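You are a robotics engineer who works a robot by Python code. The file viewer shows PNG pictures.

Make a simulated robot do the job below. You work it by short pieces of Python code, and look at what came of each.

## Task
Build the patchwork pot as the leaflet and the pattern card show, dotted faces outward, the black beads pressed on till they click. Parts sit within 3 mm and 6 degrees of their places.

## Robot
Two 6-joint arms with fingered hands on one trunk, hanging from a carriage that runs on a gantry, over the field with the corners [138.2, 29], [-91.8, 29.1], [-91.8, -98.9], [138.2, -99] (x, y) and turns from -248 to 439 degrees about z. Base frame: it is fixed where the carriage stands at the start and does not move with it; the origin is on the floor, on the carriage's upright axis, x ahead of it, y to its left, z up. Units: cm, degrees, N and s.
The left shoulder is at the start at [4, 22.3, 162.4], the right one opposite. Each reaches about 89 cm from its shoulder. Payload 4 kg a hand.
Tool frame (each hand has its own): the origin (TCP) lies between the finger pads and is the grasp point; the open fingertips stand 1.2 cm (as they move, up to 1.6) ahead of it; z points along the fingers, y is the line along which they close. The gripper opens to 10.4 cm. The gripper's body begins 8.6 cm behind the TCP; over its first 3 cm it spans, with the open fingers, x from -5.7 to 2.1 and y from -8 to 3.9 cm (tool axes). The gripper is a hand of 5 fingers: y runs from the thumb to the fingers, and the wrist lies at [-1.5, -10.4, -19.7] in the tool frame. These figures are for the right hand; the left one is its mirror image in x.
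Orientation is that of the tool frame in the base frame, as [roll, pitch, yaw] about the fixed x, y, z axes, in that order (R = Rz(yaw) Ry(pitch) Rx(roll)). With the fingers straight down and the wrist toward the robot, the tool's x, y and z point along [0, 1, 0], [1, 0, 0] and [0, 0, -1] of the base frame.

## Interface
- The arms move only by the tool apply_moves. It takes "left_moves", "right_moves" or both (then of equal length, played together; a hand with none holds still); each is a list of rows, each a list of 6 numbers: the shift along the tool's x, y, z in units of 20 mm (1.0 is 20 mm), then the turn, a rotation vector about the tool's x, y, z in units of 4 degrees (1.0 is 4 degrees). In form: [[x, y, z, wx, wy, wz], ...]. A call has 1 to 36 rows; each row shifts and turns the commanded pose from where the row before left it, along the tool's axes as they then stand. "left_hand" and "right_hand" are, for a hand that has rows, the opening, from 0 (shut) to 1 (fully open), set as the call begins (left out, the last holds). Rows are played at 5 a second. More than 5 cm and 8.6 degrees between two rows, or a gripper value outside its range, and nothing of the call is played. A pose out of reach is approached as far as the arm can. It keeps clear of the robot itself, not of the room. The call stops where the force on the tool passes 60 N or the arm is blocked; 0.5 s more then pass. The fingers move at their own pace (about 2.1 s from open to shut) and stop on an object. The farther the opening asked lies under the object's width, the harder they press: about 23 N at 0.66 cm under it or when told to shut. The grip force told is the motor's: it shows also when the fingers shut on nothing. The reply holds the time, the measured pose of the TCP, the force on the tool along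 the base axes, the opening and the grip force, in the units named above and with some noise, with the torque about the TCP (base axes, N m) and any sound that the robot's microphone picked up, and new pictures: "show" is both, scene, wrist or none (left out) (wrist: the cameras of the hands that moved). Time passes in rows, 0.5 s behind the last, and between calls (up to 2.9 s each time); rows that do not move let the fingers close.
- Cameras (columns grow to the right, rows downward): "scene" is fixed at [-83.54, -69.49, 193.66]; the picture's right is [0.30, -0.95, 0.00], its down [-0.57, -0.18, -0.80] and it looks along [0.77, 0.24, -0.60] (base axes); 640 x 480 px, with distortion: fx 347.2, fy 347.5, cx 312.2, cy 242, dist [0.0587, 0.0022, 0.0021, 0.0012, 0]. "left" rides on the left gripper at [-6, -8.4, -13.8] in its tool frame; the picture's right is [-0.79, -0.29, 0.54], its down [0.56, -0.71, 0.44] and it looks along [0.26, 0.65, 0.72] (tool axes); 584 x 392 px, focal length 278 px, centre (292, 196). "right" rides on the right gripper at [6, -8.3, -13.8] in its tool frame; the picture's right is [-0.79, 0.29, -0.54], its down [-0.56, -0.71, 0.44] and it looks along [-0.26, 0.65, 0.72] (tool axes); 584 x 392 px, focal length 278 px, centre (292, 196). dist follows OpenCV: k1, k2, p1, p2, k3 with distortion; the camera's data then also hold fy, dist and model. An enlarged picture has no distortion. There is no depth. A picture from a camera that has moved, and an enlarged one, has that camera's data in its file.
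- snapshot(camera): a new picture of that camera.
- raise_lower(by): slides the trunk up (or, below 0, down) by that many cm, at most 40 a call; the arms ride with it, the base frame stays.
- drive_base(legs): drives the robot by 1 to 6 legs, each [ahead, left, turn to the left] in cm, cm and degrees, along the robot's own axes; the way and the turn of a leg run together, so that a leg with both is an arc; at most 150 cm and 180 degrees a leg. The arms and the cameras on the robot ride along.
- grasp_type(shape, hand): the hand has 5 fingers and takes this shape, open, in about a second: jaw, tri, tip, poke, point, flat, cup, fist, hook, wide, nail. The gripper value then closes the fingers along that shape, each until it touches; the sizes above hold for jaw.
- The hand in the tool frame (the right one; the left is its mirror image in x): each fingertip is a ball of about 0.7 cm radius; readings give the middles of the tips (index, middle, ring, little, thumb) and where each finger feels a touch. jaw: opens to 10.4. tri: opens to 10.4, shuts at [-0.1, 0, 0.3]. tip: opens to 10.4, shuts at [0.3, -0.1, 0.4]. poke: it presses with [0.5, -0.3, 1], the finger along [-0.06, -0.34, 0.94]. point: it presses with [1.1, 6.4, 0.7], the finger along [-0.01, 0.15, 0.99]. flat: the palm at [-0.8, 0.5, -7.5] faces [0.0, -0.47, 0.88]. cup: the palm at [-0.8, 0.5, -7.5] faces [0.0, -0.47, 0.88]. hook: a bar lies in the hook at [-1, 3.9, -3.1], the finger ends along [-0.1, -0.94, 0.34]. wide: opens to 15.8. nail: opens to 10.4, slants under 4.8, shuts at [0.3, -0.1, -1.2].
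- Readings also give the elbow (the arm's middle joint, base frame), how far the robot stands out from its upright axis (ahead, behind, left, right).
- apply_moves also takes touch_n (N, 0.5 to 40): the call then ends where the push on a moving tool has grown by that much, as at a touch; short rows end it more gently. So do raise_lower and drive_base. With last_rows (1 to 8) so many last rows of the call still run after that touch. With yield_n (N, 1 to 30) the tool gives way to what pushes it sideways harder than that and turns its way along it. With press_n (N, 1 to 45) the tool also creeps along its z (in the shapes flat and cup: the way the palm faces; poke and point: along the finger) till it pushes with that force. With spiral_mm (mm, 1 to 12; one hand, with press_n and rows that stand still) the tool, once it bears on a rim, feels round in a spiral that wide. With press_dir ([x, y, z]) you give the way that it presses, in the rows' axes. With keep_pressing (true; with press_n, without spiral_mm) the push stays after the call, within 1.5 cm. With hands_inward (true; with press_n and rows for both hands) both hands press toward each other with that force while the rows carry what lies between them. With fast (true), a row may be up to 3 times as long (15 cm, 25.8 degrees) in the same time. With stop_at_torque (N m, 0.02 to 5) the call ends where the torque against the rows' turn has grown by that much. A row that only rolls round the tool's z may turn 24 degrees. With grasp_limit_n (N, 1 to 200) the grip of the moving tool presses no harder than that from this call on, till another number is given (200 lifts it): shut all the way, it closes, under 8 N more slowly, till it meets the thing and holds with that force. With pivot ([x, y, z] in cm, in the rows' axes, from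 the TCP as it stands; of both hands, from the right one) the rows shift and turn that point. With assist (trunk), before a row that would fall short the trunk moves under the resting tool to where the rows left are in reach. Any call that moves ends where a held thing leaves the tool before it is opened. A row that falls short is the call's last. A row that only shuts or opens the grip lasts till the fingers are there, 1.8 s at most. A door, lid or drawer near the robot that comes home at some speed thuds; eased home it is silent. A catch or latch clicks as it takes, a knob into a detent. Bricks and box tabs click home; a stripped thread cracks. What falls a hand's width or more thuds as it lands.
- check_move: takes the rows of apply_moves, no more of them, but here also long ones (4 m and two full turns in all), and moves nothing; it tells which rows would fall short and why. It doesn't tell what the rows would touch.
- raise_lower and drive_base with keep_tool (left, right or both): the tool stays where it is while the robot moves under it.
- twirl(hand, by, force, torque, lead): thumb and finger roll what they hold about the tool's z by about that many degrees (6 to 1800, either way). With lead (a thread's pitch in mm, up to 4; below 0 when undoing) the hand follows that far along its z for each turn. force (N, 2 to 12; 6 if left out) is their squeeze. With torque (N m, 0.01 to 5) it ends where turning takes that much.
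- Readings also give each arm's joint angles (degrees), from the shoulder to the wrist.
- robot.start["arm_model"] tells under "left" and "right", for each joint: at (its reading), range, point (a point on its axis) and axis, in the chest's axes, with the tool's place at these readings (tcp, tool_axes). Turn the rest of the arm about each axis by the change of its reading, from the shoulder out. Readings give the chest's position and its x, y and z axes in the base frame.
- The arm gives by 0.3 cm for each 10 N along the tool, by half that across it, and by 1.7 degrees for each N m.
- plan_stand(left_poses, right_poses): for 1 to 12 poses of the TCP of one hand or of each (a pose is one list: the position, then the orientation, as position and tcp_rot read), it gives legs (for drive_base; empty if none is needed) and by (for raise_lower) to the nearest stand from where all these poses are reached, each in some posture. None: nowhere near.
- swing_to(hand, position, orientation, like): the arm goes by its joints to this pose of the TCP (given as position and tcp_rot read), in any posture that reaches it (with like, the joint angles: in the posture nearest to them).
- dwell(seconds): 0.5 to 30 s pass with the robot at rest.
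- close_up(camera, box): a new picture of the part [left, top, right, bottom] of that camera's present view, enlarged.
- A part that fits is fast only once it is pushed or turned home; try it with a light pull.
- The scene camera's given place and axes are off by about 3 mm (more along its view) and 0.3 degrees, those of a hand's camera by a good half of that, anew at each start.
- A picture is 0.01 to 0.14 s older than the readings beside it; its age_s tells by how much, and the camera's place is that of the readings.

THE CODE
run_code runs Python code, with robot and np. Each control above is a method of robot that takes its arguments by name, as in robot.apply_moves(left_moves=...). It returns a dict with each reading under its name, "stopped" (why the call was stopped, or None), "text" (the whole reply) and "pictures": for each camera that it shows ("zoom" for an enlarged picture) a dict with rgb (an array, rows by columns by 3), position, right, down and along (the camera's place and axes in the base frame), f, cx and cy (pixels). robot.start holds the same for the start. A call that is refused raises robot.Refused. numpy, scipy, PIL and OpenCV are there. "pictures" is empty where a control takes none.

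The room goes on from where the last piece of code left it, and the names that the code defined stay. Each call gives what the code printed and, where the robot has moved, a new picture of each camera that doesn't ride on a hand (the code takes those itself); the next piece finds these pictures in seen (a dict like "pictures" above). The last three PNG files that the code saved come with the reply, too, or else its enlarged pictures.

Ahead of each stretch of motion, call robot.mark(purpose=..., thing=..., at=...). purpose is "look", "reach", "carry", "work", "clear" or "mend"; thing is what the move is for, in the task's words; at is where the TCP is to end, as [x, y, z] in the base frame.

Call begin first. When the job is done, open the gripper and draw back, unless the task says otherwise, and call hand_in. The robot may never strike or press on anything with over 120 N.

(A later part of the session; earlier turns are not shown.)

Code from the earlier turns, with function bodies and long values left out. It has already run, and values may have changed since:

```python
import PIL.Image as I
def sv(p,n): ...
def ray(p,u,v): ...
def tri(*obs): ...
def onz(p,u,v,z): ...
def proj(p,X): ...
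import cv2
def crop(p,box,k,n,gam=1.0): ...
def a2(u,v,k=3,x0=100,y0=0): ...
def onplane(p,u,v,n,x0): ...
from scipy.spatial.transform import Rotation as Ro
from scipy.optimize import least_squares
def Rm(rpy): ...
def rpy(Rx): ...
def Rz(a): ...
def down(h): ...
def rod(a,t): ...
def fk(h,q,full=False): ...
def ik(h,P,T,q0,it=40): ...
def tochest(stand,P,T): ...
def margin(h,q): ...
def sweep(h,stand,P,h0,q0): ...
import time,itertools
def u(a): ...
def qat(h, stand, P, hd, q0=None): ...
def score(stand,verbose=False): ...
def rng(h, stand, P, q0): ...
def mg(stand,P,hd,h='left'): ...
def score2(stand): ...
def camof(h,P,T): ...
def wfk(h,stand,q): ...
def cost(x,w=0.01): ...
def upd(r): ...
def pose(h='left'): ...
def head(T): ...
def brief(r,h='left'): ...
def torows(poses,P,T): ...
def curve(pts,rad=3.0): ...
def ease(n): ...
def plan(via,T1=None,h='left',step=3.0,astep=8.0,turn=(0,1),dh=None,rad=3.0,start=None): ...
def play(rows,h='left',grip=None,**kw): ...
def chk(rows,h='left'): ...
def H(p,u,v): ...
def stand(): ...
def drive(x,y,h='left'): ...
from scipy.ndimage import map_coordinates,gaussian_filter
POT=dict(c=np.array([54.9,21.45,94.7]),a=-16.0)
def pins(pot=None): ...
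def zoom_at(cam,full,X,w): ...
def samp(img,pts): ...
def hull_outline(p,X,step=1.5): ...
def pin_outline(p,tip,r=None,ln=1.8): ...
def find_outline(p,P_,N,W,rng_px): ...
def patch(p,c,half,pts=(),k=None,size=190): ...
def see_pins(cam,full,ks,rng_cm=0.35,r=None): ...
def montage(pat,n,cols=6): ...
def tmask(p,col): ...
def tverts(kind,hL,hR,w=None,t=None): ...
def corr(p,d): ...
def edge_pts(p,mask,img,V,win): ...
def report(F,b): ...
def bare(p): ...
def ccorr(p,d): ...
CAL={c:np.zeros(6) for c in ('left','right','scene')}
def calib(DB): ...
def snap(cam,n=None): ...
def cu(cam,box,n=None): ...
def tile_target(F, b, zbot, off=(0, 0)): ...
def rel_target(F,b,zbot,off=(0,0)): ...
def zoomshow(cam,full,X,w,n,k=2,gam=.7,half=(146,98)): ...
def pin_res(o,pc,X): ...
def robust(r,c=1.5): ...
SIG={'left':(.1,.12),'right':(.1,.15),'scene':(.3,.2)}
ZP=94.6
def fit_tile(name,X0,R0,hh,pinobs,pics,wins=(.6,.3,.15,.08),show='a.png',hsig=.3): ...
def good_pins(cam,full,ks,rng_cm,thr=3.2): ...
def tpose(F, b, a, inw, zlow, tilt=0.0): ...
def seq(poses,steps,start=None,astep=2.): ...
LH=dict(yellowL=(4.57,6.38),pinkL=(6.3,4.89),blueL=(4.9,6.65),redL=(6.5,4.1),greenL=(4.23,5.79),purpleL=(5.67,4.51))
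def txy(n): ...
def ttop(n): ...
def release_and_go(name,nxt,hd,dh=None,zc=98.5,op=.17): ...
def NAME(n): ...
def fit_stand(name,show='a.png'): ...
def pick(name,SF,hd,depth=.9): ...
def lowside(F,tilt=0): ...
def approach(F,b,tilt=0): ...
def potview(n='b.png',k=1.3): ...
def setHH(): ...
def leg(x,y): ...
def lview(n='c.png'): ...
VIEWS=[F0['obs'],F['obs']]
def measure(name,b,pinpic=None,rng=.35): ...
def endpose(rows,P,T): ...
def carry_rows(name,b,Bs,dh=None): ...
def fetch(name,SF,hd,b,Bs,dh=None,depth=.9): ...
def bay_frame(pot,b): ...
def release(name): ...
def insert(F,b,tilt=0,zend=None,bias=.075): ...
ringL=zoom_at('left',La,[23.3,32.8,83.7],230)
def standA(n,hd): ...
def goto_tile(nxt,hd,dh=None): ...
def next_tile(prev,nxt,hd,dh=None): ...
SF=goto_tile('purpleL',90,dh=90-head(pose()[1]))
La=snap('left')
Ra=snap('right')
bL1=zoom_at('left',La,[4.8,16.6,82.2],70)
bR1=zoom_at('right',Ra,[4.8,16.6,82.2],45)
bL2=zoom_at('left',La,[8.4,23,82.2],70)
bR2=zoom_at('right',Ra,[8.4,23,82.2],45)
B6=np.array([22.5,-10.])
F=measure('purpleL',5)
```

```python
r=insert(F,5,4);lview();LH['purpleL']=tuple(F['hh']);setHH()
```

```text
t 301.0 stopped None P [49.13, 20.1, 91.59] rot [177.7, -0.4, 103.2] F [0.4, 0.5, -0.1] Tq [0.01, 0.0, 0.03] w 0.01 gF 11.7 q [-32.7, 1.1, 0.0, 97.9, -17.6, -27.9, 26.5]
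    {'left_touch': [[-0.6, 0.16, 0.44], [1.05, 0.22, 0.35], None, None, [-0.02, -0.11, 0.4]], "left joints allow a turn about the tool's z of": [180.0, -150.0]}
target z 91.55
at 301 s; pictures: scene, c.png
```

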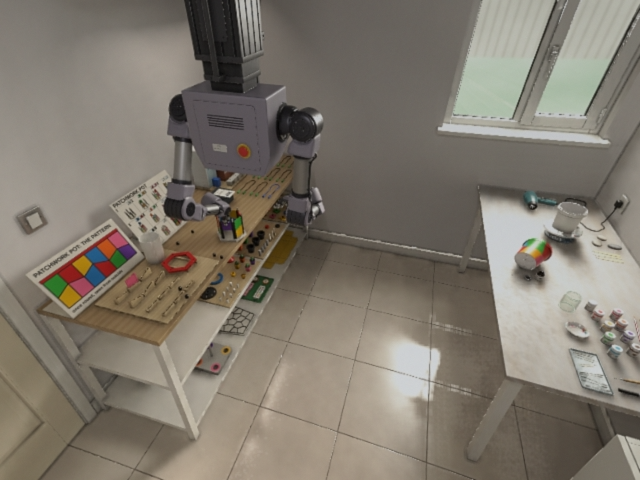

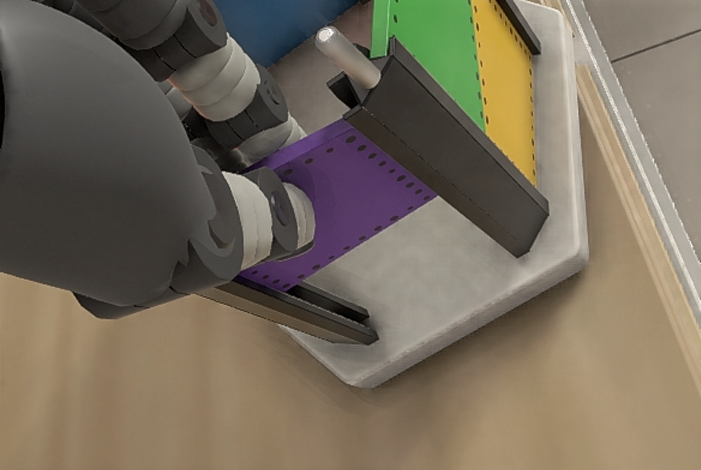

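```python
SF=next_tile('purpleL','pinkU',90,dh=90-head(pose()[1]))
```

```text
t 302.8 stopped None P [49.26, 20.2, 91.99] rot [177.7, -0.4, 103.2] F [-0.2, 0.3, 0.7] Tq [0.0, 0.02, 0.0] w 2.02 gF 0.0 q [-33.0, 1.1, 0.0, 98.7, -17.3, -28.5, 26.2]
    {"left joints allow a turn about the tool's z of": [180.0, -70.0]}
None None
15 every row is in reach

t 306.0 stopped None P [44.26, 30.88, 98.41] rot [-179.9, 0.0, -179.9] F [-0.1, 0.0, -0.4] Tq [-0.01, 0.0, 0.01] w 2.02 gF 0.0 q [-29.2, 6.4, 0.0, 106.7, -31.5, -80.9, 98.9]
    {"left joints allow a turn about the tool's z of": [240.0, -50.0]}
t 308.8 stopped None P [3.47, 42.86, 98.43] rot [-179.8, 0.0, 179.5] F [0.0, 0.4, 0.4] Tq [0.0, -0.01, 0.01] w 2.02 gF 0.0 q [-29.1, 6.4, 0.0, 106.6, -31.6, -80.9, 98.7]
stand [-18.81   2.08  -0.15 155.34]
pinkU top middle [ 3.27 42.86 87.79] yaw 0.13 dx [-0.11 -0.07  0.13  0.13  0.01] n [56, 62]
at 309 s; pictures: scene, c.png, b.png, a.png
```

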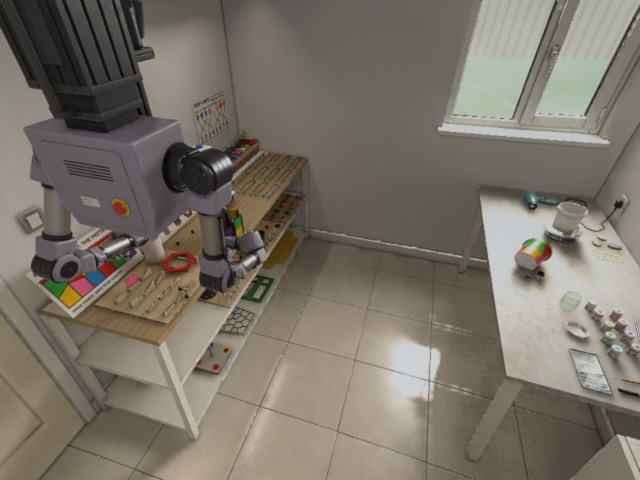

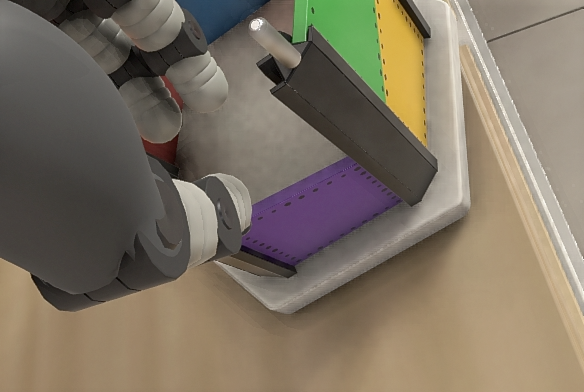

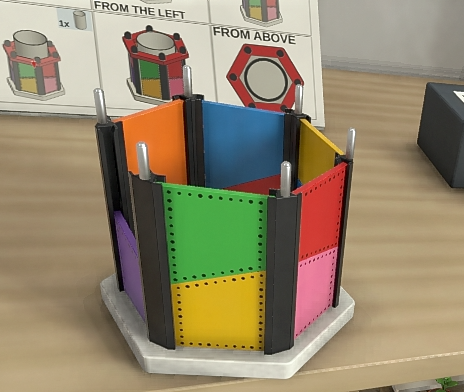

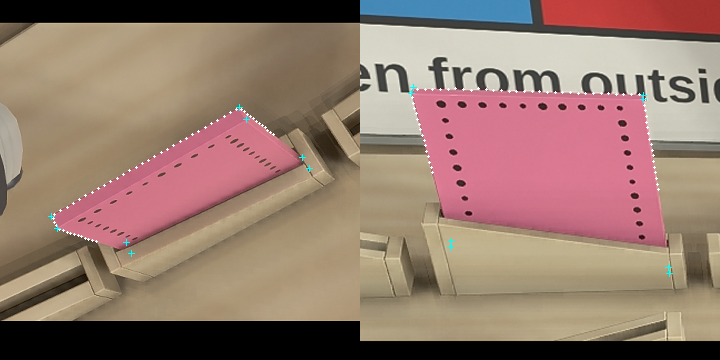

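```python
La=snap('left');Ra=snap('right')
ringR2=zoom_at('right',Ra,[23.3,32.8,83.7],150);cupR2=zoom_at('right',Ra,[24,46.8,88],150)
I.fromarray(np.hstack([ringR2['rgb'],cupR2['rgb']])).save('c.png')
F=fetch('pinkU',SF,90,5,B6,dh=-75,depth=.85)
```

```text
t 311.4 stopped None P [3.25, 43.05, 86.96] rot [-179.9, -0.1, 179.8] F [0.8, 0.2, -0.1] Tq [0.01, 0.01, 0.02] w 2.02 gF 0.1 q [-22.0, 4.9, 0.0, 78.9, -36.6, -63.6, 110.5]
    {"left joints allow a turn about the tool's z of": [70.0, -80.0]}
t 313.3 stopped None P [3.25, 43.06, 86.96] rot [180.0, -0.2, 179.8] F [0.7, 0.2, -0.1] Tq [0.0, 0.01, -0.02] w 0.2 gF 11.7 q [-22.0, 4.9, 0.0, 78.9, -36.7, -63.6, 110.5]
    {'left_mean force': [0.05, 0.11, 0.25], 'left_touch': [[-0.64, 0.12, 0.29], [1.02, 0.05, 0.27], None, None, [-0.01, -0.28, 0.17]], 'right_mean force': [0.07, -0.1, 0.0], "left joints allow a turn about the tool's z of": [70.0, -80.0]}
16 every row is in reach

t 317.1 stopped None P [8.14, 32.2, 101.35] rot [179.9, -0.1, 104.9] F [0.3, 0.3, -0.3] Tq [0.03, 0.03, 0.02] w 0.22 gF 11.7 q [-36.9, 1.2, 0.0, 120.5, -11.7, -48.3, 21.1]
    {'left_touch': [[-0.68, 0.1, 0.28], [1.03, 0.06, 0.42], None, None, [-0.01, -0.27, 0.28]], "left joints allow a turn about the tool's z of": [140.0, -30.0]}
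t 319.8 stopped None P [49.3, 19.92, 101.27] rot [179.9, 0.0, 104.8] F [-0.7, -0.2, -0.2] Tq [-0.04, -0.03, 0.0] w 0.17 gF 11.8 q [-36.9, 1.3, 0.0, 120.6, -11.6, -48.3, 21.2]
    {'left_touch': [[-0.6, 0.14, 0.34], [1.04, 0.06, 0.32], None, None, [0.1, -0.34, 0.3]]}
stand [ 22.39 -10.1   -0.24 155.43]
left pins [(0, [0.06, -0.05], 4.2, ''), (1, [-0.35, -0.08], 2.0, 'X'), (2, [0.17, 0.27], 0.8, 'X'), (3, [0.04, -0.02], 4.0, ''), (4, [0.07, 0.0], 4.3, ''), (5, [0.07, -0.0], 4.4, '')]
right pins [(0, [0.09, -0.21], 4.0, ''), (1, [0.14, -0.29], 5.4, ''), (2, [0.13, -0.25], 5.4, ''), (3, [0.11, -0.21], 5.0, ''), (4, [0.09, -0.2], 5.3, ''), (5, [0.09, -0.24], 5.5, '')]
pot [54.91 21.53 94.61] -15.17 pin res [('l0', [0.1, 1.6]), ('l3', [-0.1, -1.2]), ('l4', [0.1, -3.0]), ('l5', [0.5, -1.6]), ('r0', [1.4, 0.0]), ('r1', [-0.9, 1.3]), ('r2', [-0.5, 1.3]), ('r3', [-0.2, 1.4]), ('r4', [-0.4, 1.4]), ('r5', [-0.7, 1.5])] h [5.18 6.42] n [85, 90]
cam corr {'left': [-0.04, 0.05, -0.02, -0.01, -0.12, -0.03], 'right': [0.04, -0.05, -0.01, -0.14, 0.43, 0.02]}
tile corners in bay frame (along, inward, z rel. pin tips): [[-2.87, -0.54, 2.53], [2.85, -0.22, 1.12], [3.01, 0.23, 7.52], [-2.74, -0.18, 7.7]] rot [-3.93  1.66  4.1 ]
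in tool [-0.01 -0.05 -0.95]
at 320 s; pictures: scene, c.png, a.png
```

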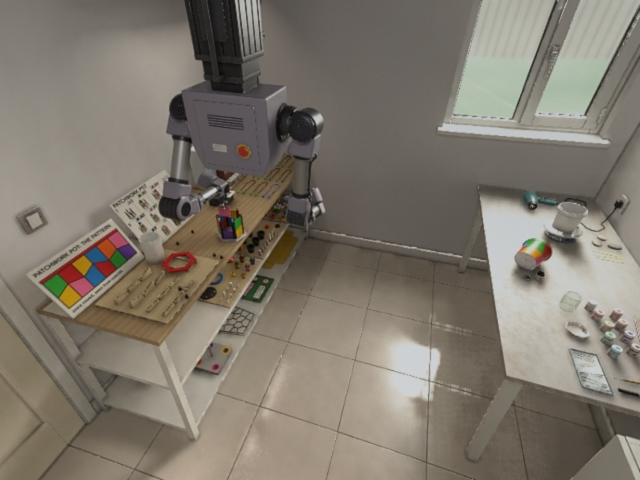

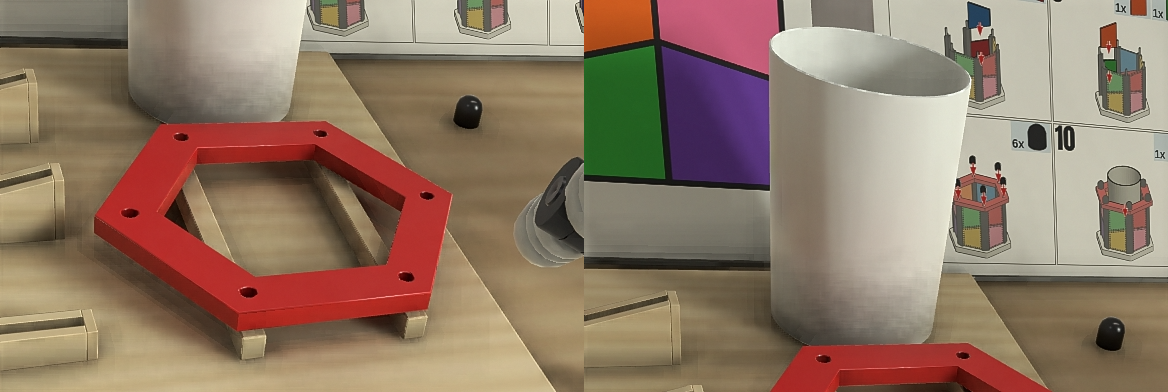

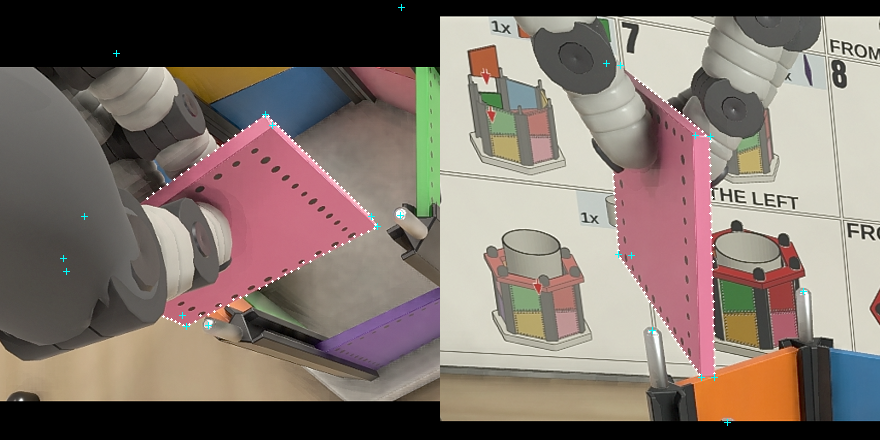

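```python
r=approach(F,5);F=measure('pinkU',5)
```

```text
t 322.2 stopped None P [49.45, 20.07, 98.44] rot [175.9, 1.3, 100.6] F [0.3, -0.4, 0.5] Tq [-0.01, 0.0, 0.01] w 0.17 gF 11.8 q [-38.4, 3.9, 0.0, 114.5, -9.0, -36.1, 20.2]
    {'left_touch': [[-0.57, 0.09, 0.23], [0.95, -0.01, 0.25], None, None, [0.14, -0.44, 0.32]], "left joints allow a turn about the tool's z of": [150.0, -40.0]}
left pins [(0, [0.04, 0.09], 4.1, ''), (1, [0.21, 0.12], 2.7, 'X'), (2, [0.16, -0.27], 0.7, 'X'), (3, [-0.11, -0.03], 4.1, ''), (4, [-0.02, 0.03], 4.0, ''), (5, [-0.06, -0.03], 4.5, '')]
right pins [(0, [-0.07, -0.12], 3.9, ''), (1, [-0.03, -0.17], 5.4, ''), (2, [-0.03, -0.13], 5.3, ''), (3, [-0.02, -0.07], 3.6, ''), (4, [-0.01, -0.09], 5.0, ''), (5, [-0.03, -0.15], 5.5, '')]
pot [54.93 21.61 94.62] -15.2 pin res [('l0', [0.3, -13.2]), ('l3', [0.1, 0.6]), ('l4', [-0.5, -8.5]), ('l5', [-0.1, -0.5]), ('r0', [1.9, 0.1]), ('r1', [-1.2, 1.1]), ('r2', [-0.1, 0.8]), ('r3', [0.2, 0.1]), ('r4', [-0.7, 0.3]), ('r5', [-0.1, 1.0])] h [5.2  6.43] n [86, 78]
cam corr {'left': [-0.01, 0.05, -0.11, -0.09, -0.12, 0.05], 'right': [0.01, -0.06, 0.02, -0.03, 0.15, -0.08]}
tile corners in bay frame (along, inward, z rel. pin tips): [[-2.93, 0.04, -0.28], [2.84, 0.05, -1.52], [2.85, 0.03, 4.91], [-2.92, 0.03, 4.92]] rot [0.11 0.1  0.09]
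in tool [ 0.08 -0.11 -1.11]
at 322 s; pictures: scene, a.png
```

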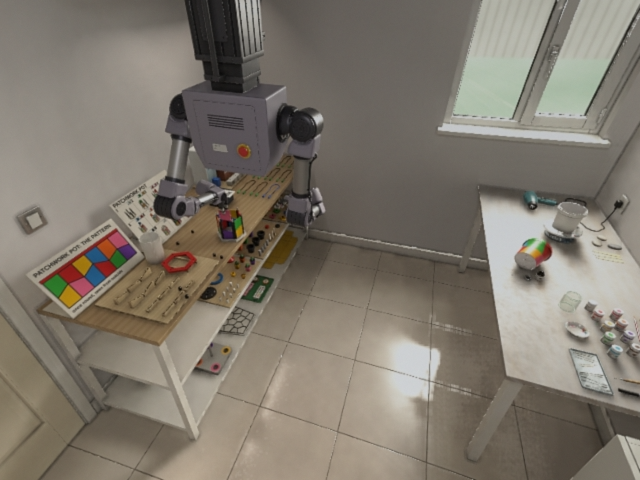

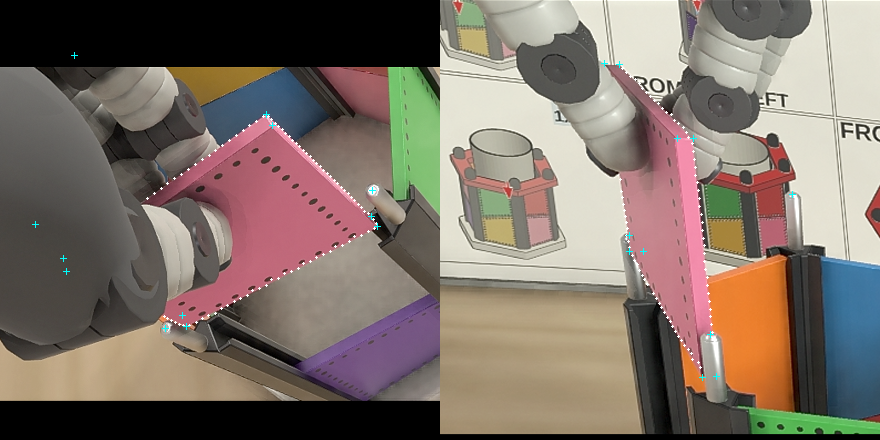

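```python
r=insert(F,5);lview()
crop(ringR2,[60,90,480,380],2.6,'a.png');crop(ringL,[130,0,584,392],2.2,'b.png')
```

```text
t 326.0 stopped None P [49.42, 20.11, 91.68] rot [175.9, 1.3, 100.6] F [-1.0, -0.5, 1.1] Tq [0.03, 0.02, 0.02] w 0.24 gF 12.2 q [-33.6, 2.8, 0.0, 97.9, -12.9, -24.4, 23.7]
    {'left_touch': [[-0.67, 0.06, 0.34], [0.94, -0.04, 0.28], None, None, [0.1, -0.38, 0.31]], "left joints allow a turn about the tool's z of": [180.0, -160.0]}
target z 91.45
at 326 s; pictures: scene, c.png, a.png, b.png
```

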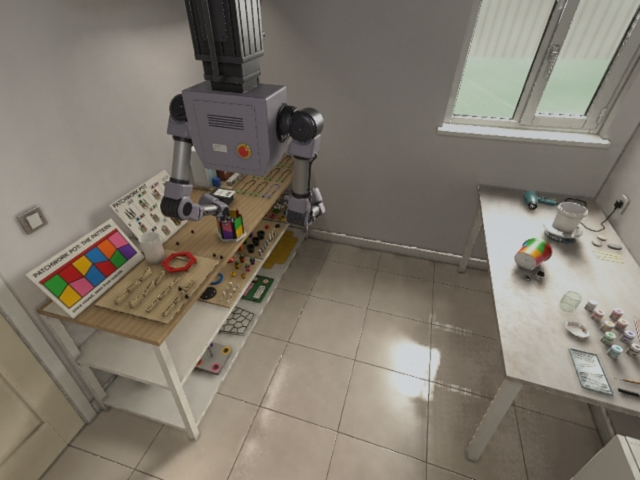

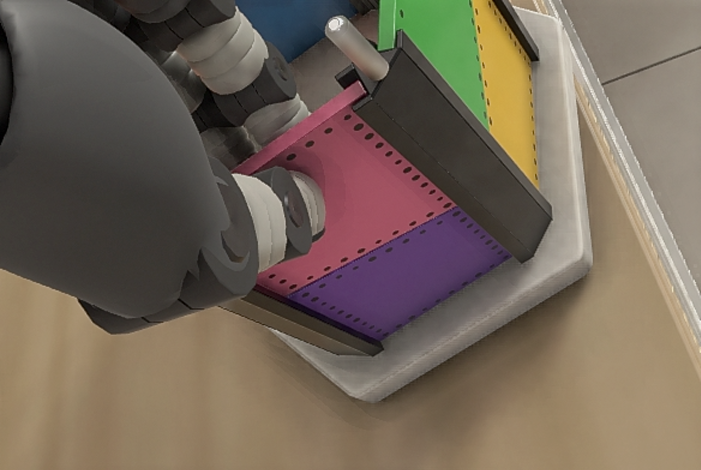

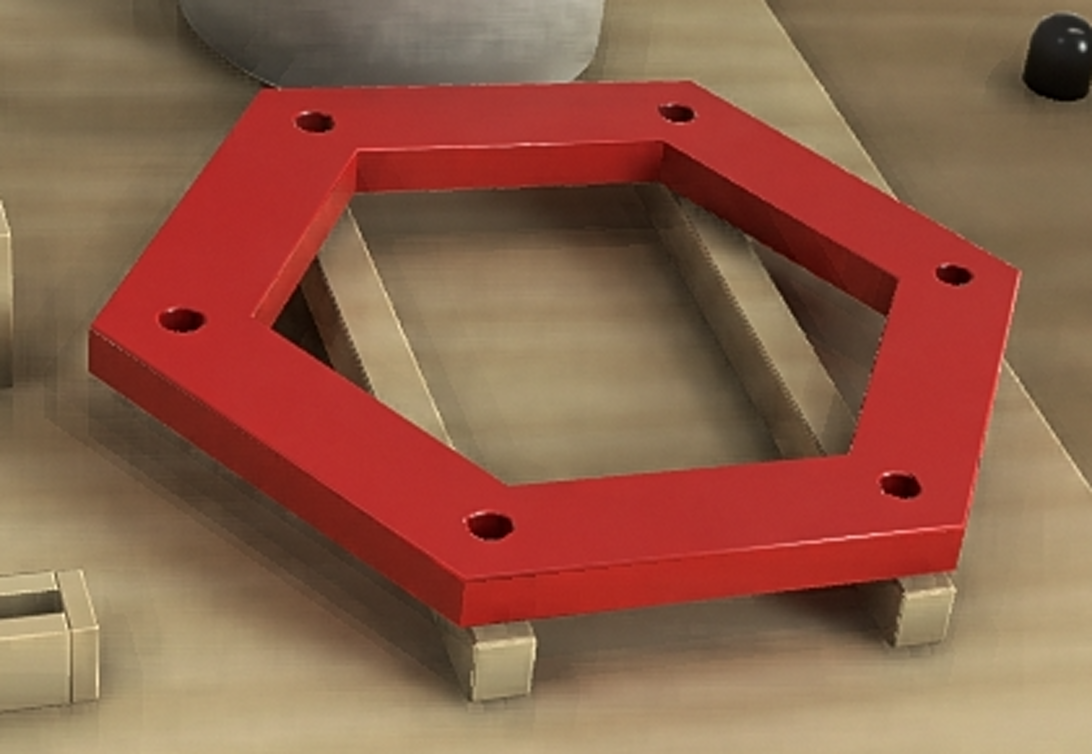

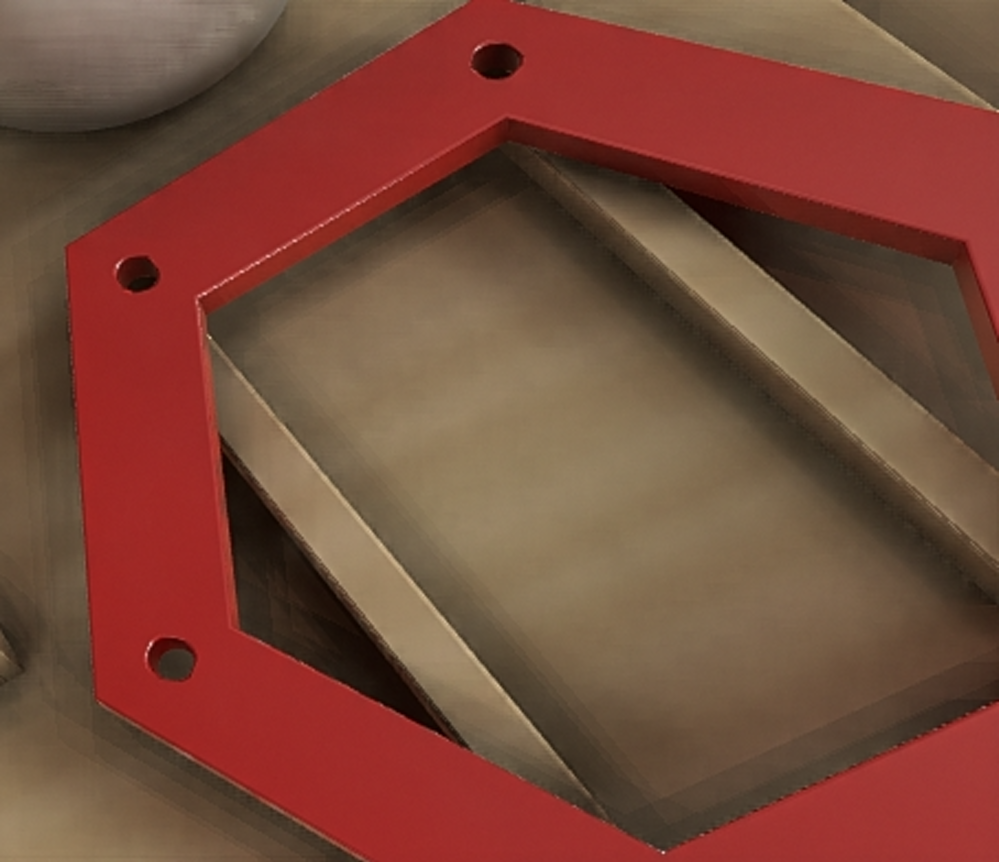

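```python
def calib2():
    views=[v for v in VIEWS if sum(o['cam']=='left' for o in v)>=2];nv=len(views)
    def un(x): return x[:6],x[6:12],x[12],x[13:13+3*nv].reshape(nv,3),x[13+3*nv:].reshape(nv,2,6)
    def res(x):
        cl,cr,z,pp,vw=un(x);r=[]
        for i,v in enumerate(views):
            pn=pins(dict(c=np.r_[pp[i,:2],z],a=pp[i,2]))
            for o in v:
                j=o['cam']=='right';r.append(robust(pin_res(o,ccorr(o['p'],(cr if j else cl)+vw[i,int(j)]),pn[o['k']]),1.0)*.6)
        r+=[cl/.15,cr/.2,(vw/np.array([.07]*3+[.08]*3)).ravel(),(np.diff(pp,axis=0)/[.02,.02,.08]).ravel(),[(z-94.6)/.1]]
        return np.concatenate(r)
    x0=np.r_[np.zeros(12),94.6,np.tile([55,21.55,-15],nv),np.zeros(12*nv)]
    s=least_squares(res,x0,max_nfev=8);cl,cr,z,pp,vw=un(s.x);print(nv,cl,cr,z,pp[[0,nv//2,-1]],vw.std(0));return cl,cr,z,pp
t=time.time();cl,cr,zz,pp=calib2();print(time.time()-t)
def A_(u_,v_): return np.array([(u_+.5)/2.6+60,(v_+.5)/2.6+90])
def B_(u_,v_): return np.array([(u_+.5)/2.2+130,(v_+.5)/2.2])
ob=[]
for ty,pts in dict(h={120:(314,122),60:(676,113),0:(953,274),-60:(900,485),-120:(489,525),180:(182,320)},o={120:(262,89),60:(693,82),0:(1020,271),-60:(963,524),-120:(465,579),180:(89,328)},i={120:(357,152),60:(662,142),0:(897,278),-60:(850,454),-120:(506,485),180:(253,317)},b={-120:(463,626),-60:(958,570),180:(90,371)}).items():
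    ob+=[(0,ty,a,A_(*q)) for a,q in pts.items()]
for ty,pts in dict(h={60:(497,60),120:(137,274),180:(171,659)},i={60:(507,118),120:(199,297),180:(233,628),-120:(663,852),0:(967,242)},o={120:(66,247),180:(97,699)}).items():
    ob+=[(1,ty,a,B_(*q)) for a,q in pts.items()]
def res(x):
    ps=[ccorr(ringR2,cr+x[7:13]),ccorr(ringL,cl+x[13:19])];r=[]
    for c,ty,a,uv in ob:
        rad=dict(h=6.8,o=x[4],i=x[5],b=x[4])[ty];r.append(proj(ps[c],x[:3]+rad*u(a+x[3])-[0,0,x[6]*(ty=='b')])-uv)
    return np.r_[np.concatenate(r),x[7:]/.08]
s=least_squares(res,np.r_[23.3,32.8,83.5,0,8,5.6,.8,np.zeros(12)]);print(s.x,np.abs(s.fun).max());RG=s.x.copy()
print('hole diam',np.linalg.norm(onz(ringL,*B_(146,659),RG[2])-onz(ringL,*B_(197,659),RG[2])),np.linalg.norm(onz(ringR2,*A_(466,525),RG[2])-onz(ringR2,*A_(513,525),RG[2])))
print('rail',onplane(ringR2,*A_(472,700),[0,0,1],[0,0,81.5]),onplane(ringR2,*A_(532,693),[0,0,1],[0,0,81.5]),onplane(ringR2,*A_(900,646),[0,0,1],[0,0,81.5]))
```

```text
15 [ 0.02  0.    0.02  0.03  0.08 -0.04] [ 0.04  0.05 -0.05 -0.14  0.07 -0.09] 94.60546793146162 [[ 54.99  21.48 -14.84]
 [ 54.97  21.5  -15.07]
 [ 54.95  21.5  -15.17]] [[0.05 0.03 0.03 0.02 0.02 0.01]
 [0.03 0.03 0.02 0.02 0.03 0.02]]
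23.583269357681274
[23.17 32.92 83.25  0.15  8.16  5.69  0.9  -0.01  0.02 -0.03  0.   -0.05  0.15  0.01 -0.03  0.02 -0.02 -0.03 -0.05] 1.8542206263332621
hole diam 0.757471502227075 0.705628698150714
rail [19.18 25.34 81.5 ] [20.1  25.33 81.5 ] [26.23 25.39 81.5 ]
at 326 s; pictures: none, as the robot has not moved
```

```python
CAL['left']=CAL['left']+cl;CAL['right']=CAL['right']+cr;POT.update(c=np.r_[pp[-1,:2],zz],a=pp[-1,2])
RO,RI,RT=8.16,5.69,0.9
def ring_verts(X,Rr):
    a=[u(60*k) for k in range(6)]
    return np.array([[X+Rr@(rad*a[k]-[0,0,dz]) for k in range(6)] for rad,dz in ((RO,0),(RO,RT),(RI,0),(RI,RT))])
def ring_edges(p,X,Rr):
    V=ring_verts(X,Rr);E=[]
    for k in range(6):
        n=Rr@u(60*k+30)
        for top,sg in ((0,1),(2,-1)):
            vis=(p['position']-V[top,k])@n*sg>0;l=top+int(vis);E.append((l,k,(k+1)%6,2-top))
    return E
def ring_pts(p,mask,img,X,Rr,win):
    V=ring_verts(X,Rr);out=[];Hh,W=mask.shape;ts=np.arange(-win-3,win+3.01,.5)
    for l,i,j,oth in ring_edges(p,X,Rr):
        a,b=proj(p,V[l,[i,j]]);d=b-a;ln=np.linalg.norm(d);n=np.array([d[1],-d[0]])/ln
        if (proj(p,V[[0,1,2,3]][:,[i,j]].mean((0,1)))-a)@n>0: n=-n
        for s in np.linspace(.08,.92,14):
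            c=a+d*s
            if not(win+4<c[0]<W-win-4 and win+4<c[1]<Hh-win-4): continue
            m=samp(mask[...,None],c+ts[:,None]*n)[:,0]>.5
            ix=[k for k in range(5,len(ts)-6) if m[k-4:k+1].all() and not m[k+1:k+6].any()]
            if not ix: continue
            k=min(ix,key=lambda k:abs(ts[k]));t2=ts[k]+np.arange(-2.5,2.51,.25);col=samp(img,c+t2[:,None]*n)
            g=np.linalg.norm(np.gradient(col,axis=0),axis=1);g2=np.maximum(g-.5*g.max(),0)
            out.append((l,i,j,*(c+(g2*t2).sum()/g2.sum()*n)))
    return np.array(out).reshape(-1,5)
def fit_ring(X0,R0,pinobs,pics,wins=(.7,.35,.18,.1),rsig=5.,show='a.png',psig=.15):
    cams=list(pics);masks={c:tmask(pics[c],'red') for c in cams};imgs={c:gaussian_filter(np.asarray(pics[c]['rgb']).astype(float),(.7,.7,0)) for c in cams};br={c:bare(pics[c]) for c in cams}
    def un(x): return dict(c=POT['c']+x[:3],a=POT['a']+x[3]),X0+x[4:7],Ro.from_rotvec(np.radians(x[7:10])).as_matrix()@R0,{c:x[10+6*i:16+6*i] for i,c in enumerate(cams)}
    def res(x,E,cp,ce):
        pot,X,Rr,dc=un(x);pp=pins(pot);V=ring_verts(X,Rr);r=[robust(pin_res(o,corr(o['p'],dc[o['cam']]),pp[o['k']]),cp) for o in pinobs]
        for c in cams:
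            e=E[c]
            if len(e):
                uv=proj(corr(br[c],dc[c]),V);l=e[:,0].astype(int);a=uv[l,e[:,1].astype(int)];d=uv[l,e[:,2].astype(int)]-a;d/=np.linalg.norm(d,axis=1)[:,None]
                r.append(robust(((e[:,3]-a[:,0])*d[:,1]-(e[:,4]-a[:,1])*d[:,0]),ce)*.8)
        pri=[x[:2]/psig,[(pot['c'][2]-ZP)/.03],[x[3]/(psig*3)],x[4:7]/.8,x[7:9]/rsig,[x[9]/5]]
        for c in cams: pri+=[dc[c][:3]/SIG[c][0],dc[c][3:]/SIG[c][1]]
        return np.concatenate(r+pri)
    x=np.zeros(10+6*len(cams));x=least_squares(res,x,args=({c:np.zeros((0,5)) for c in cams},10,1),max_nfev=30).x
    for w,cp,ce in zip(wins,(6,4,2,2),(4,2,1,1)):
        pot,X,Rr,dc=un(x);E={}
        for c in cams:
            pc=corr(br[c],dc[c]);s=pc['f']/((X-pc['position'])@pc['along']);E[c]=ring_pts(pc,masks[c],imgs[c],X,Rr,max(2,w*s))
        x=least_squares(res,x,args=(E,cp,ce),max_nfev=40).x
    pot,X,Rr,dc=un(x);pat=[]
    holes=np.array([X+Rr@(6.8*u(60*k)) for k in range(6)])
    for c in cams:
        pc=corr(br[c],dc[c]);a=np.asarray(pics[c]['rgb']).copy()
        for e in E[c]: cv2.circle(a,(int(e[3]),int(e[4])),1,(255,255,255),-1)
        for q in proj(pc,np.r_[holes,pins(pot)]): cv2.drawMarker(a,(int(q[0]),int(q[1])),(0,255,255),cv2.MARKER_CROSS,7,1)
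        pat.append(a)
    montage(pat,show,len(pat))
    print('ring',X,'rpy',rpy(Rr),'n',[len(E[c]) for c in cams],'pot',pot,[(o['cam'][0]+str(o['k']),pin_res(o,corr(o['p'],dc[o['cam']]),pins(pot)[o['k']]).round(1).tolist()) for o in pinobs])
    print('cam corr',{c:dc[c].round(2).tolist() for c in cams})
    return dict(pot=pot,X=X,R=Rr,holes=holes)
def transit(thing,G,A,hd,zc,grip,dh=None,zup=96.8):
    P,T=pose();tg=np.r_[G[:2],zc]+np.r_[stand()[:2]-A,0]
    robot.mark(purpose='reach',thing=thing,at=[float(v) for v in G])
    if dh is None: dh=(hd-head(T)+180)%360-180
    rows1=plan([np.r_[P[:2],zup]],T,step=2.0)[:-1]
    rows2=plan([[P[0],P[1],zc+.2],tg],down(hd),rad=2.0,step=2.6,dh=dh,start=endpose(rows1,P,T),turn=(.04,1),astep=8.3)
    c=robot.check_move(left_moves=(rows1+rows2)[:36]);print(len(rows1+rows2),c['text'][:400].split('left fingertips')[0])
    if 'every row is in reach' not in c['text']: return False
    r=play(rows1+rows2,grip=grip)
    return not r['stopped']
release(NAME('pinkU'))
GR=np.array([23.17,26.92,83.15]);AR=np.array([-1,-13.])
if transit('red ring',GR,AR,90,98.5,.36):
    potview('b.png',1.0);r=drive(*AR)
    fl=snap('left');fr=snap('right')
    FR=fit_ring(RG[:3],Rz(0),[],dict(left=zoom_at('left',fl,RG[:3],330),right=zoom_at('right',fr,RG[:3],150)),rsig=.2)
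```

```text
t 327.6 stopped None P [49.52, 20.03, 91.98] rot [175.9, 1.3, 100.6] F [0.0, 0.0, 0.0] Tq [0.03, -0.02, -0.02] w 1.5 gF 0.0 q [-33.9, 2.8, 0.0, 99.0, -12.5, -25.2, 23.2]
    {"left joints allow a turn about the tool's z of": [180.0, -160.0]}
None None
15 every row is in reach

t 331.1 stopped None P [46.57, 29.78, 98.42] rot [-179.7, 0.0, 180.0] F [-0.1, -0.5, 0.0] Tq [0.01, 0.04, 0.03] w 3.49 gF 0.0 q [-25.8, 4.8, 0.0, 105.3, -32.7, -82.4, 97.5]
    {"left joints allow a turn about the tool's z of": [230.0, -50.0]}
t 333.0 stopped None P [23.03, 26.86, 98.48] rot [-179.7, -0.1, 179.7] F [0.3, 0.2, 0.6] Tq [0.02, 0.0, 0.01] w 3.49 gF 0.0 q [-25.8, 4.7, 0.0, 105.3, -32.7, -82.4, 97.4]
stand [ -1.19 -12.98  -0.42 155.42]
ring [23.27 32.84 83.27] rpy [-0.02 -0.18 -0.1 ] n [157, 153] pot {'c': array([54.95, 21.5 , 94.6 ]), 'a': np.float64(-15.172743773436988)} []
cam corr {'left': [-0.02, 0.03, -0.01, 0.01, -0.02, 0.03], 'right': [0.02, -0.02, 0.01, 0.01, 0.13, -0.08]}
at 333 s; pictures: scene, c.png, b.png, a.png
```

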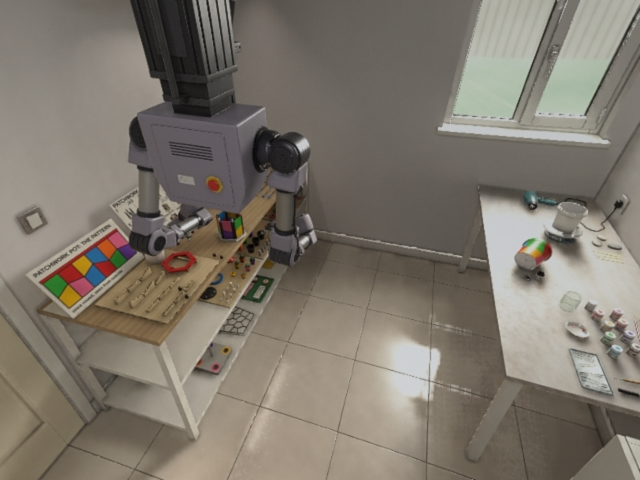

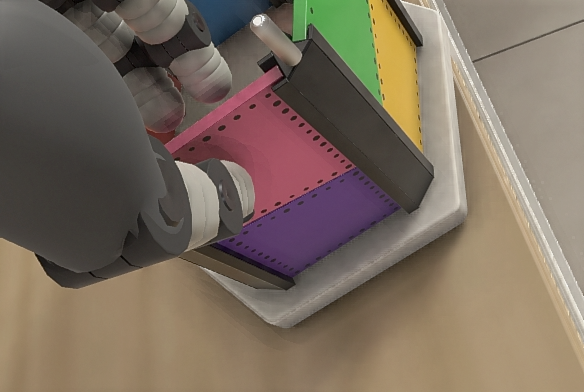

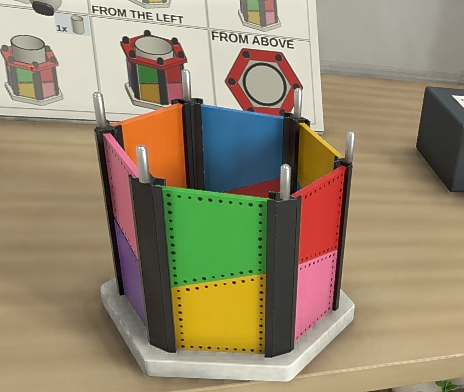

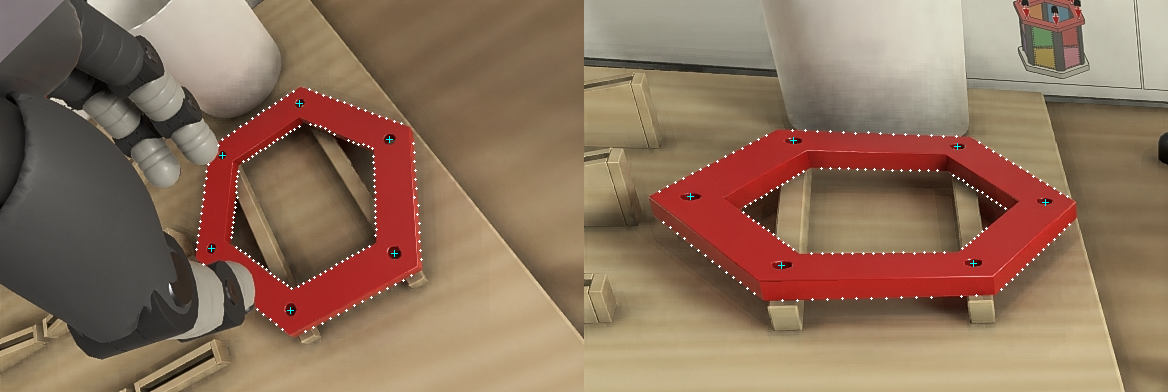

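```python
G=np.array([FR['X'][0]+.05,FR['X'][1]-6.0+.1,83.1]);T=down(90+rpy(FR['R'])[2])
r=play(plan([G+[0,0,3.5],G],T,step=2.0,turn=(0,.6)))
r=play([[0]*6]*2,grip=0.0,grasp_limit_n=20);print(r['left_fingertips'])
P,T=pose();RH=dict(X=T.T@(FR['X']-P),R=T.T@FR['R'])
fr=snap('right');zoomshow('right',fr,G,90,'b.png',1.5,.9);zoomshow('left',snap('left'),G,200,'c.png',1.5,.9);
```

```text
t 336.1 stopped None P [23.43, 26.98, 83.06] rot [-179.7, -0.1, 179.5] F [-0.1, -0.4, 0.2] Tq [0.01, -0.02, -0.02] w 3.49 gF 0.0 q [-14.7, 3.4, 0.0, 65.4, -40.2, -58.7, 114.8]
    {"left joints allow a turn about the tool's z of": [70.0, -80.0]}
t 337.6 stopped None P [23.43, 26.99, 83.06] rot [-179.8, 0.0, 179.7] F [0.0, 0.3, -0.3] Tq [0.04, -0.03, 0.0] w 1.47 gF 19.9 q [-14.7, 3.4, 0.0, 65.4, -40.2, -58.7, 114.9]
    {'left_mean force': [0.1, 0.23, -0.18], 'left_touch': [[-0.71, 1.06, 0.36], [1.05, 1.1, 0.33], None, None, [0.04, -1.09, 0.34]], 'right_mean force': [0.34, 0.17, 0.1], "left joints allow a turn about the tool's z of": [70.0, -80.0]}
[[-0.67, 1.48, 0.48], [0.94, 1.49, 0.3], [2.53, -0.69, -5.98], [4.24, -0.9, -6.54], [0.13, -1.59, 0.33]]
at 338 s; pictures: scene, b.png, c.png
```

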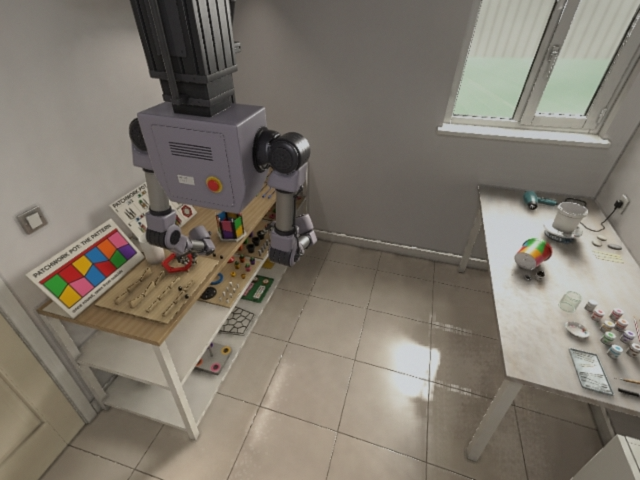

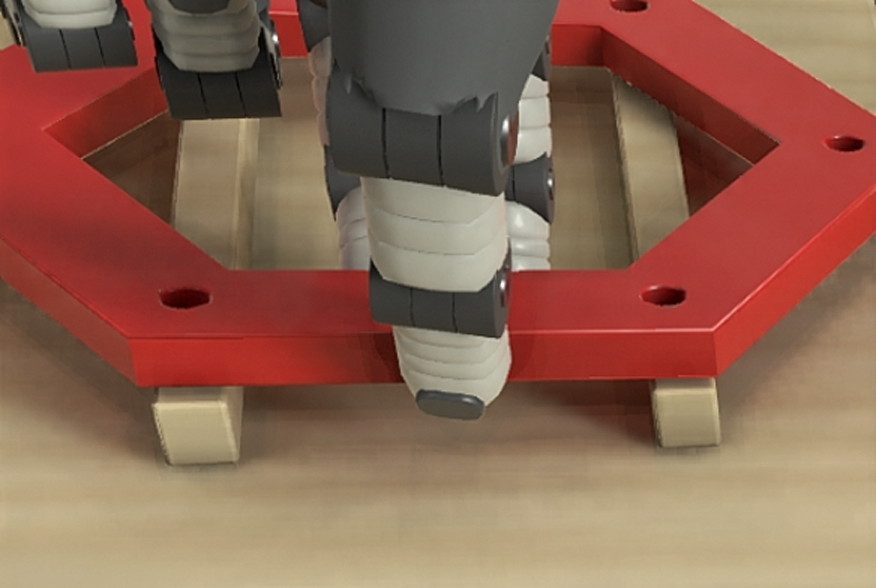

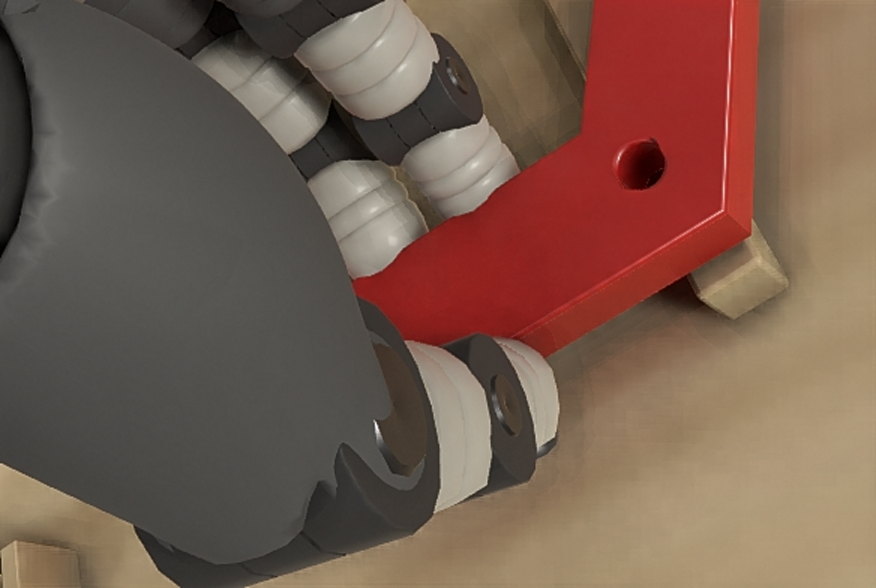

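```python
def ring_target(pot,zb,yaw0=-60):
    # ring level, its underside zb above the pin tips
    Rr=Rz(pot['a']+yaw0);X=pot['c']+[0,0,zb+RT];T=Rr@RH['R'].T;return X-T@RH['X'],T
P1,T1=ring_target(POT,2.3);print(P1,head(T1))
robot.mark(purpose='carry',thing='red ring',at=[float(P1[0]),float(P1[1]),93.6])
P,T=pose();tg=P1-np.r_[B6-stand()[:2],0]
rows=plan([P+[0,0,6]],T,step=1.2)[:-1];rows+=plan([P+[0,-1,10],tg],T1,start=endpose(rows,P,T),step=2.0,astep=6,turn=(.05,1));chk(rows)
r=play(rows)
def ring_measure(with_pins=True):
    P,T=pose();X0=P+T@RH['X'];R0=T@RH['R'];obs=[];pics={};pat=[]
    for cam,w in (('left',400),('right',200)):
        full=snap(cam);pics[cam]=zoom_at(cam,full,X0-[0,0,1],w)
        if with_pins: g,pt=good_pins(cam,full,range(6),.33);obs+=g;pat+=pt
    FR=fit_ring(X0,R0,obs,pics);RH.update(X=T.T@(FR['X']-P),R=T.T@FR['R']);print('in tool',RH['X'])
    if with_pins:
        montage(pat,'b.png',6);pp=pins(FR['pot'])
        print('hole - pin',[(h-pp[np.argmin(np.linalg.norm(pp[:,:2]-h[:2],axis=1))]).round(2).tolist() for h in FR['holes']])
    return FR
FR=ring_measure(False)
```

```text
[49.34 19.84 97.6 ] 14.623825982600536
check: every row is in reach
left fingertips at the last pose, as now bent (base frame): [[27.4, 16.4, 97.2], [27.0, 18.1, 97.3], [24.5, 19.0, 103.7], [23.9, 20.5, 104.2], [24.2, 16.4, 97.3]]
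t 342.4 stopped None P [25.89, 16.73, 97.59] rot [-179.8, -0.3, 104.7] F [0.2, -0.1, -1.3] Tq [0.0, 0.03, 0.0] w 1.4 gF 20.3 q [-35.5, 0.4, 0.0, 112.8, -13.6, -42.3, 22.6]
    {'left_touch': [[-0.79, 1.1, 0.42], [1.04, 1.14, 0.32], None, None, [0.01, -1.08, 0.27]], "left joints allow a turn about the tool's z of": [140.0, -30.0]}
ring [31.55 18.46 97.46] rpy [ -1.45   1.81 -75.01] n [81, 129] pot {'c': array([54.95, 21.5 , 94.6 ]), 'a': np.float64(-15.172743773436988)} []
cam corr {'left': [-0.0, -0.04, 0.04, -0.01, -0.03, 0.01], 'right': [0.0, 0.04, -0.03, -0.03, 0.03, -0.03]}
in tool [0.24 5.91 0.11]
at 342 s; pictures: scene, a.png
```

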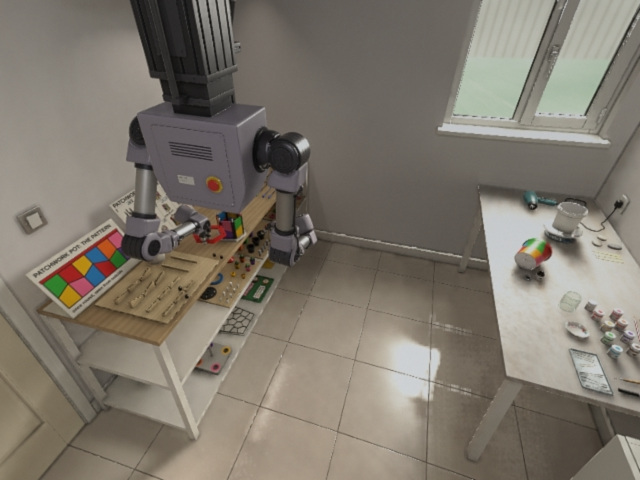

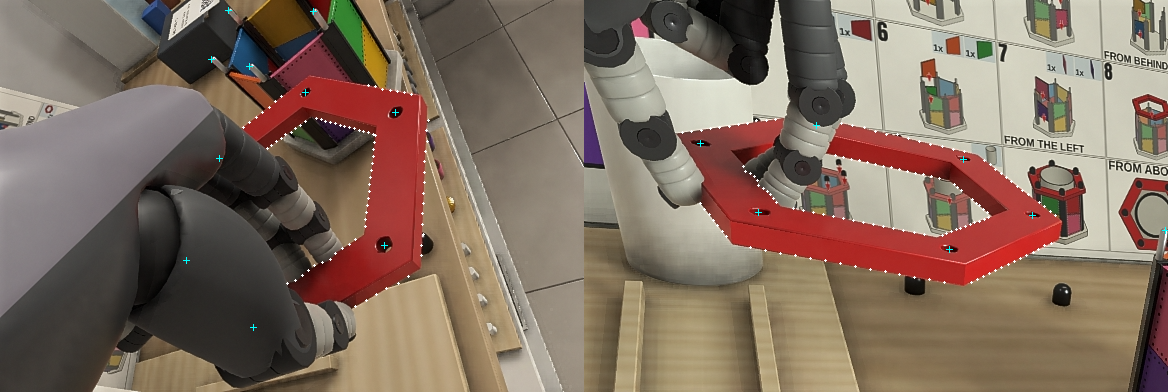

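```python
r=drive(*B6);FR=ring_measure()
```

```text
t 344.4 stopped None P [49.35, 19.9, 97.52] rot [-180.0, -0.2, 105.1] F [-0.1, -0.4, -1.1] Tq [-0.01, 0.02, -0.01] w 1.4 gF 20.0 q [-35.5, 0.5, 0.0, 112.8, -13.4, -42.2, 22.7]
    {'left_touch': [[-0.76, 1.06, 0.44], [1.03, 1.09, 0.28], None, None, [0.05, -1.11, 0.29]]}
stand [ 22.56 -10.1   -0.12 155.33]
left pins [(0, [0.13, 0.11], 3.0, 'X'), (1, [-0.31, -0.23], 1.3, 'X'), (2, [-0.16, 0.26], 0.6, 'X'), (3, [0.2, -0.16], 1.6, 'X'), (4, [0.08, -0.01], 3.9, ''), (5, [-0.05, -0.08], 3.0, 'X')]
right pins [(0, [-0.02, -0.01], 3.8, ''), (1, [-0.0, -0.12], 3.7, ''), (2, [-0.02, -0.05], 4.8, ''), (3, [-0.01, -0.01], 5.0, ''), (4, [0.0, -0.04], 4.9, ''), (5, [0.02, -0.12], 5.5, '')]
ring [55.05 21.76 97.44] rpy [ -1.4    1.6  -74.92] n [72, 117] pot {'c': array([54.9 , 21.43, 94.61]), 'a': np.float64(-15.10158083193526)} [('l4', [0.0, -1.0]), ('r0', [2.2, -0.2]), ('r1', [-0.4, 1.4]), ('r2', [-0.0, 0.6]), ('r3', [-0.5, 0.2]), ('r4', [-0.6, 1.1]), ('r5', [-0.2, 2.3])]
cam corr {'left': [0.05, 0.05, -0.19, 0.02, 0.02, 0.04], 'right': [-0.03, -0.02, 0.04, -0.07, 0.1, -0.02]}
in tool [0.31 5.99 0.08]
hole - pin [[0.17, 0.33, 2.64], [0.15, 0.35, 2.59], [0.13, 0.34, 2.78], [0.13, 0.32, 3.02], [0.14, 0.3, 3.07], [0.16, 0.31, 2.88]]
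at 344 s; pictures: scene, a.png, b.png
```

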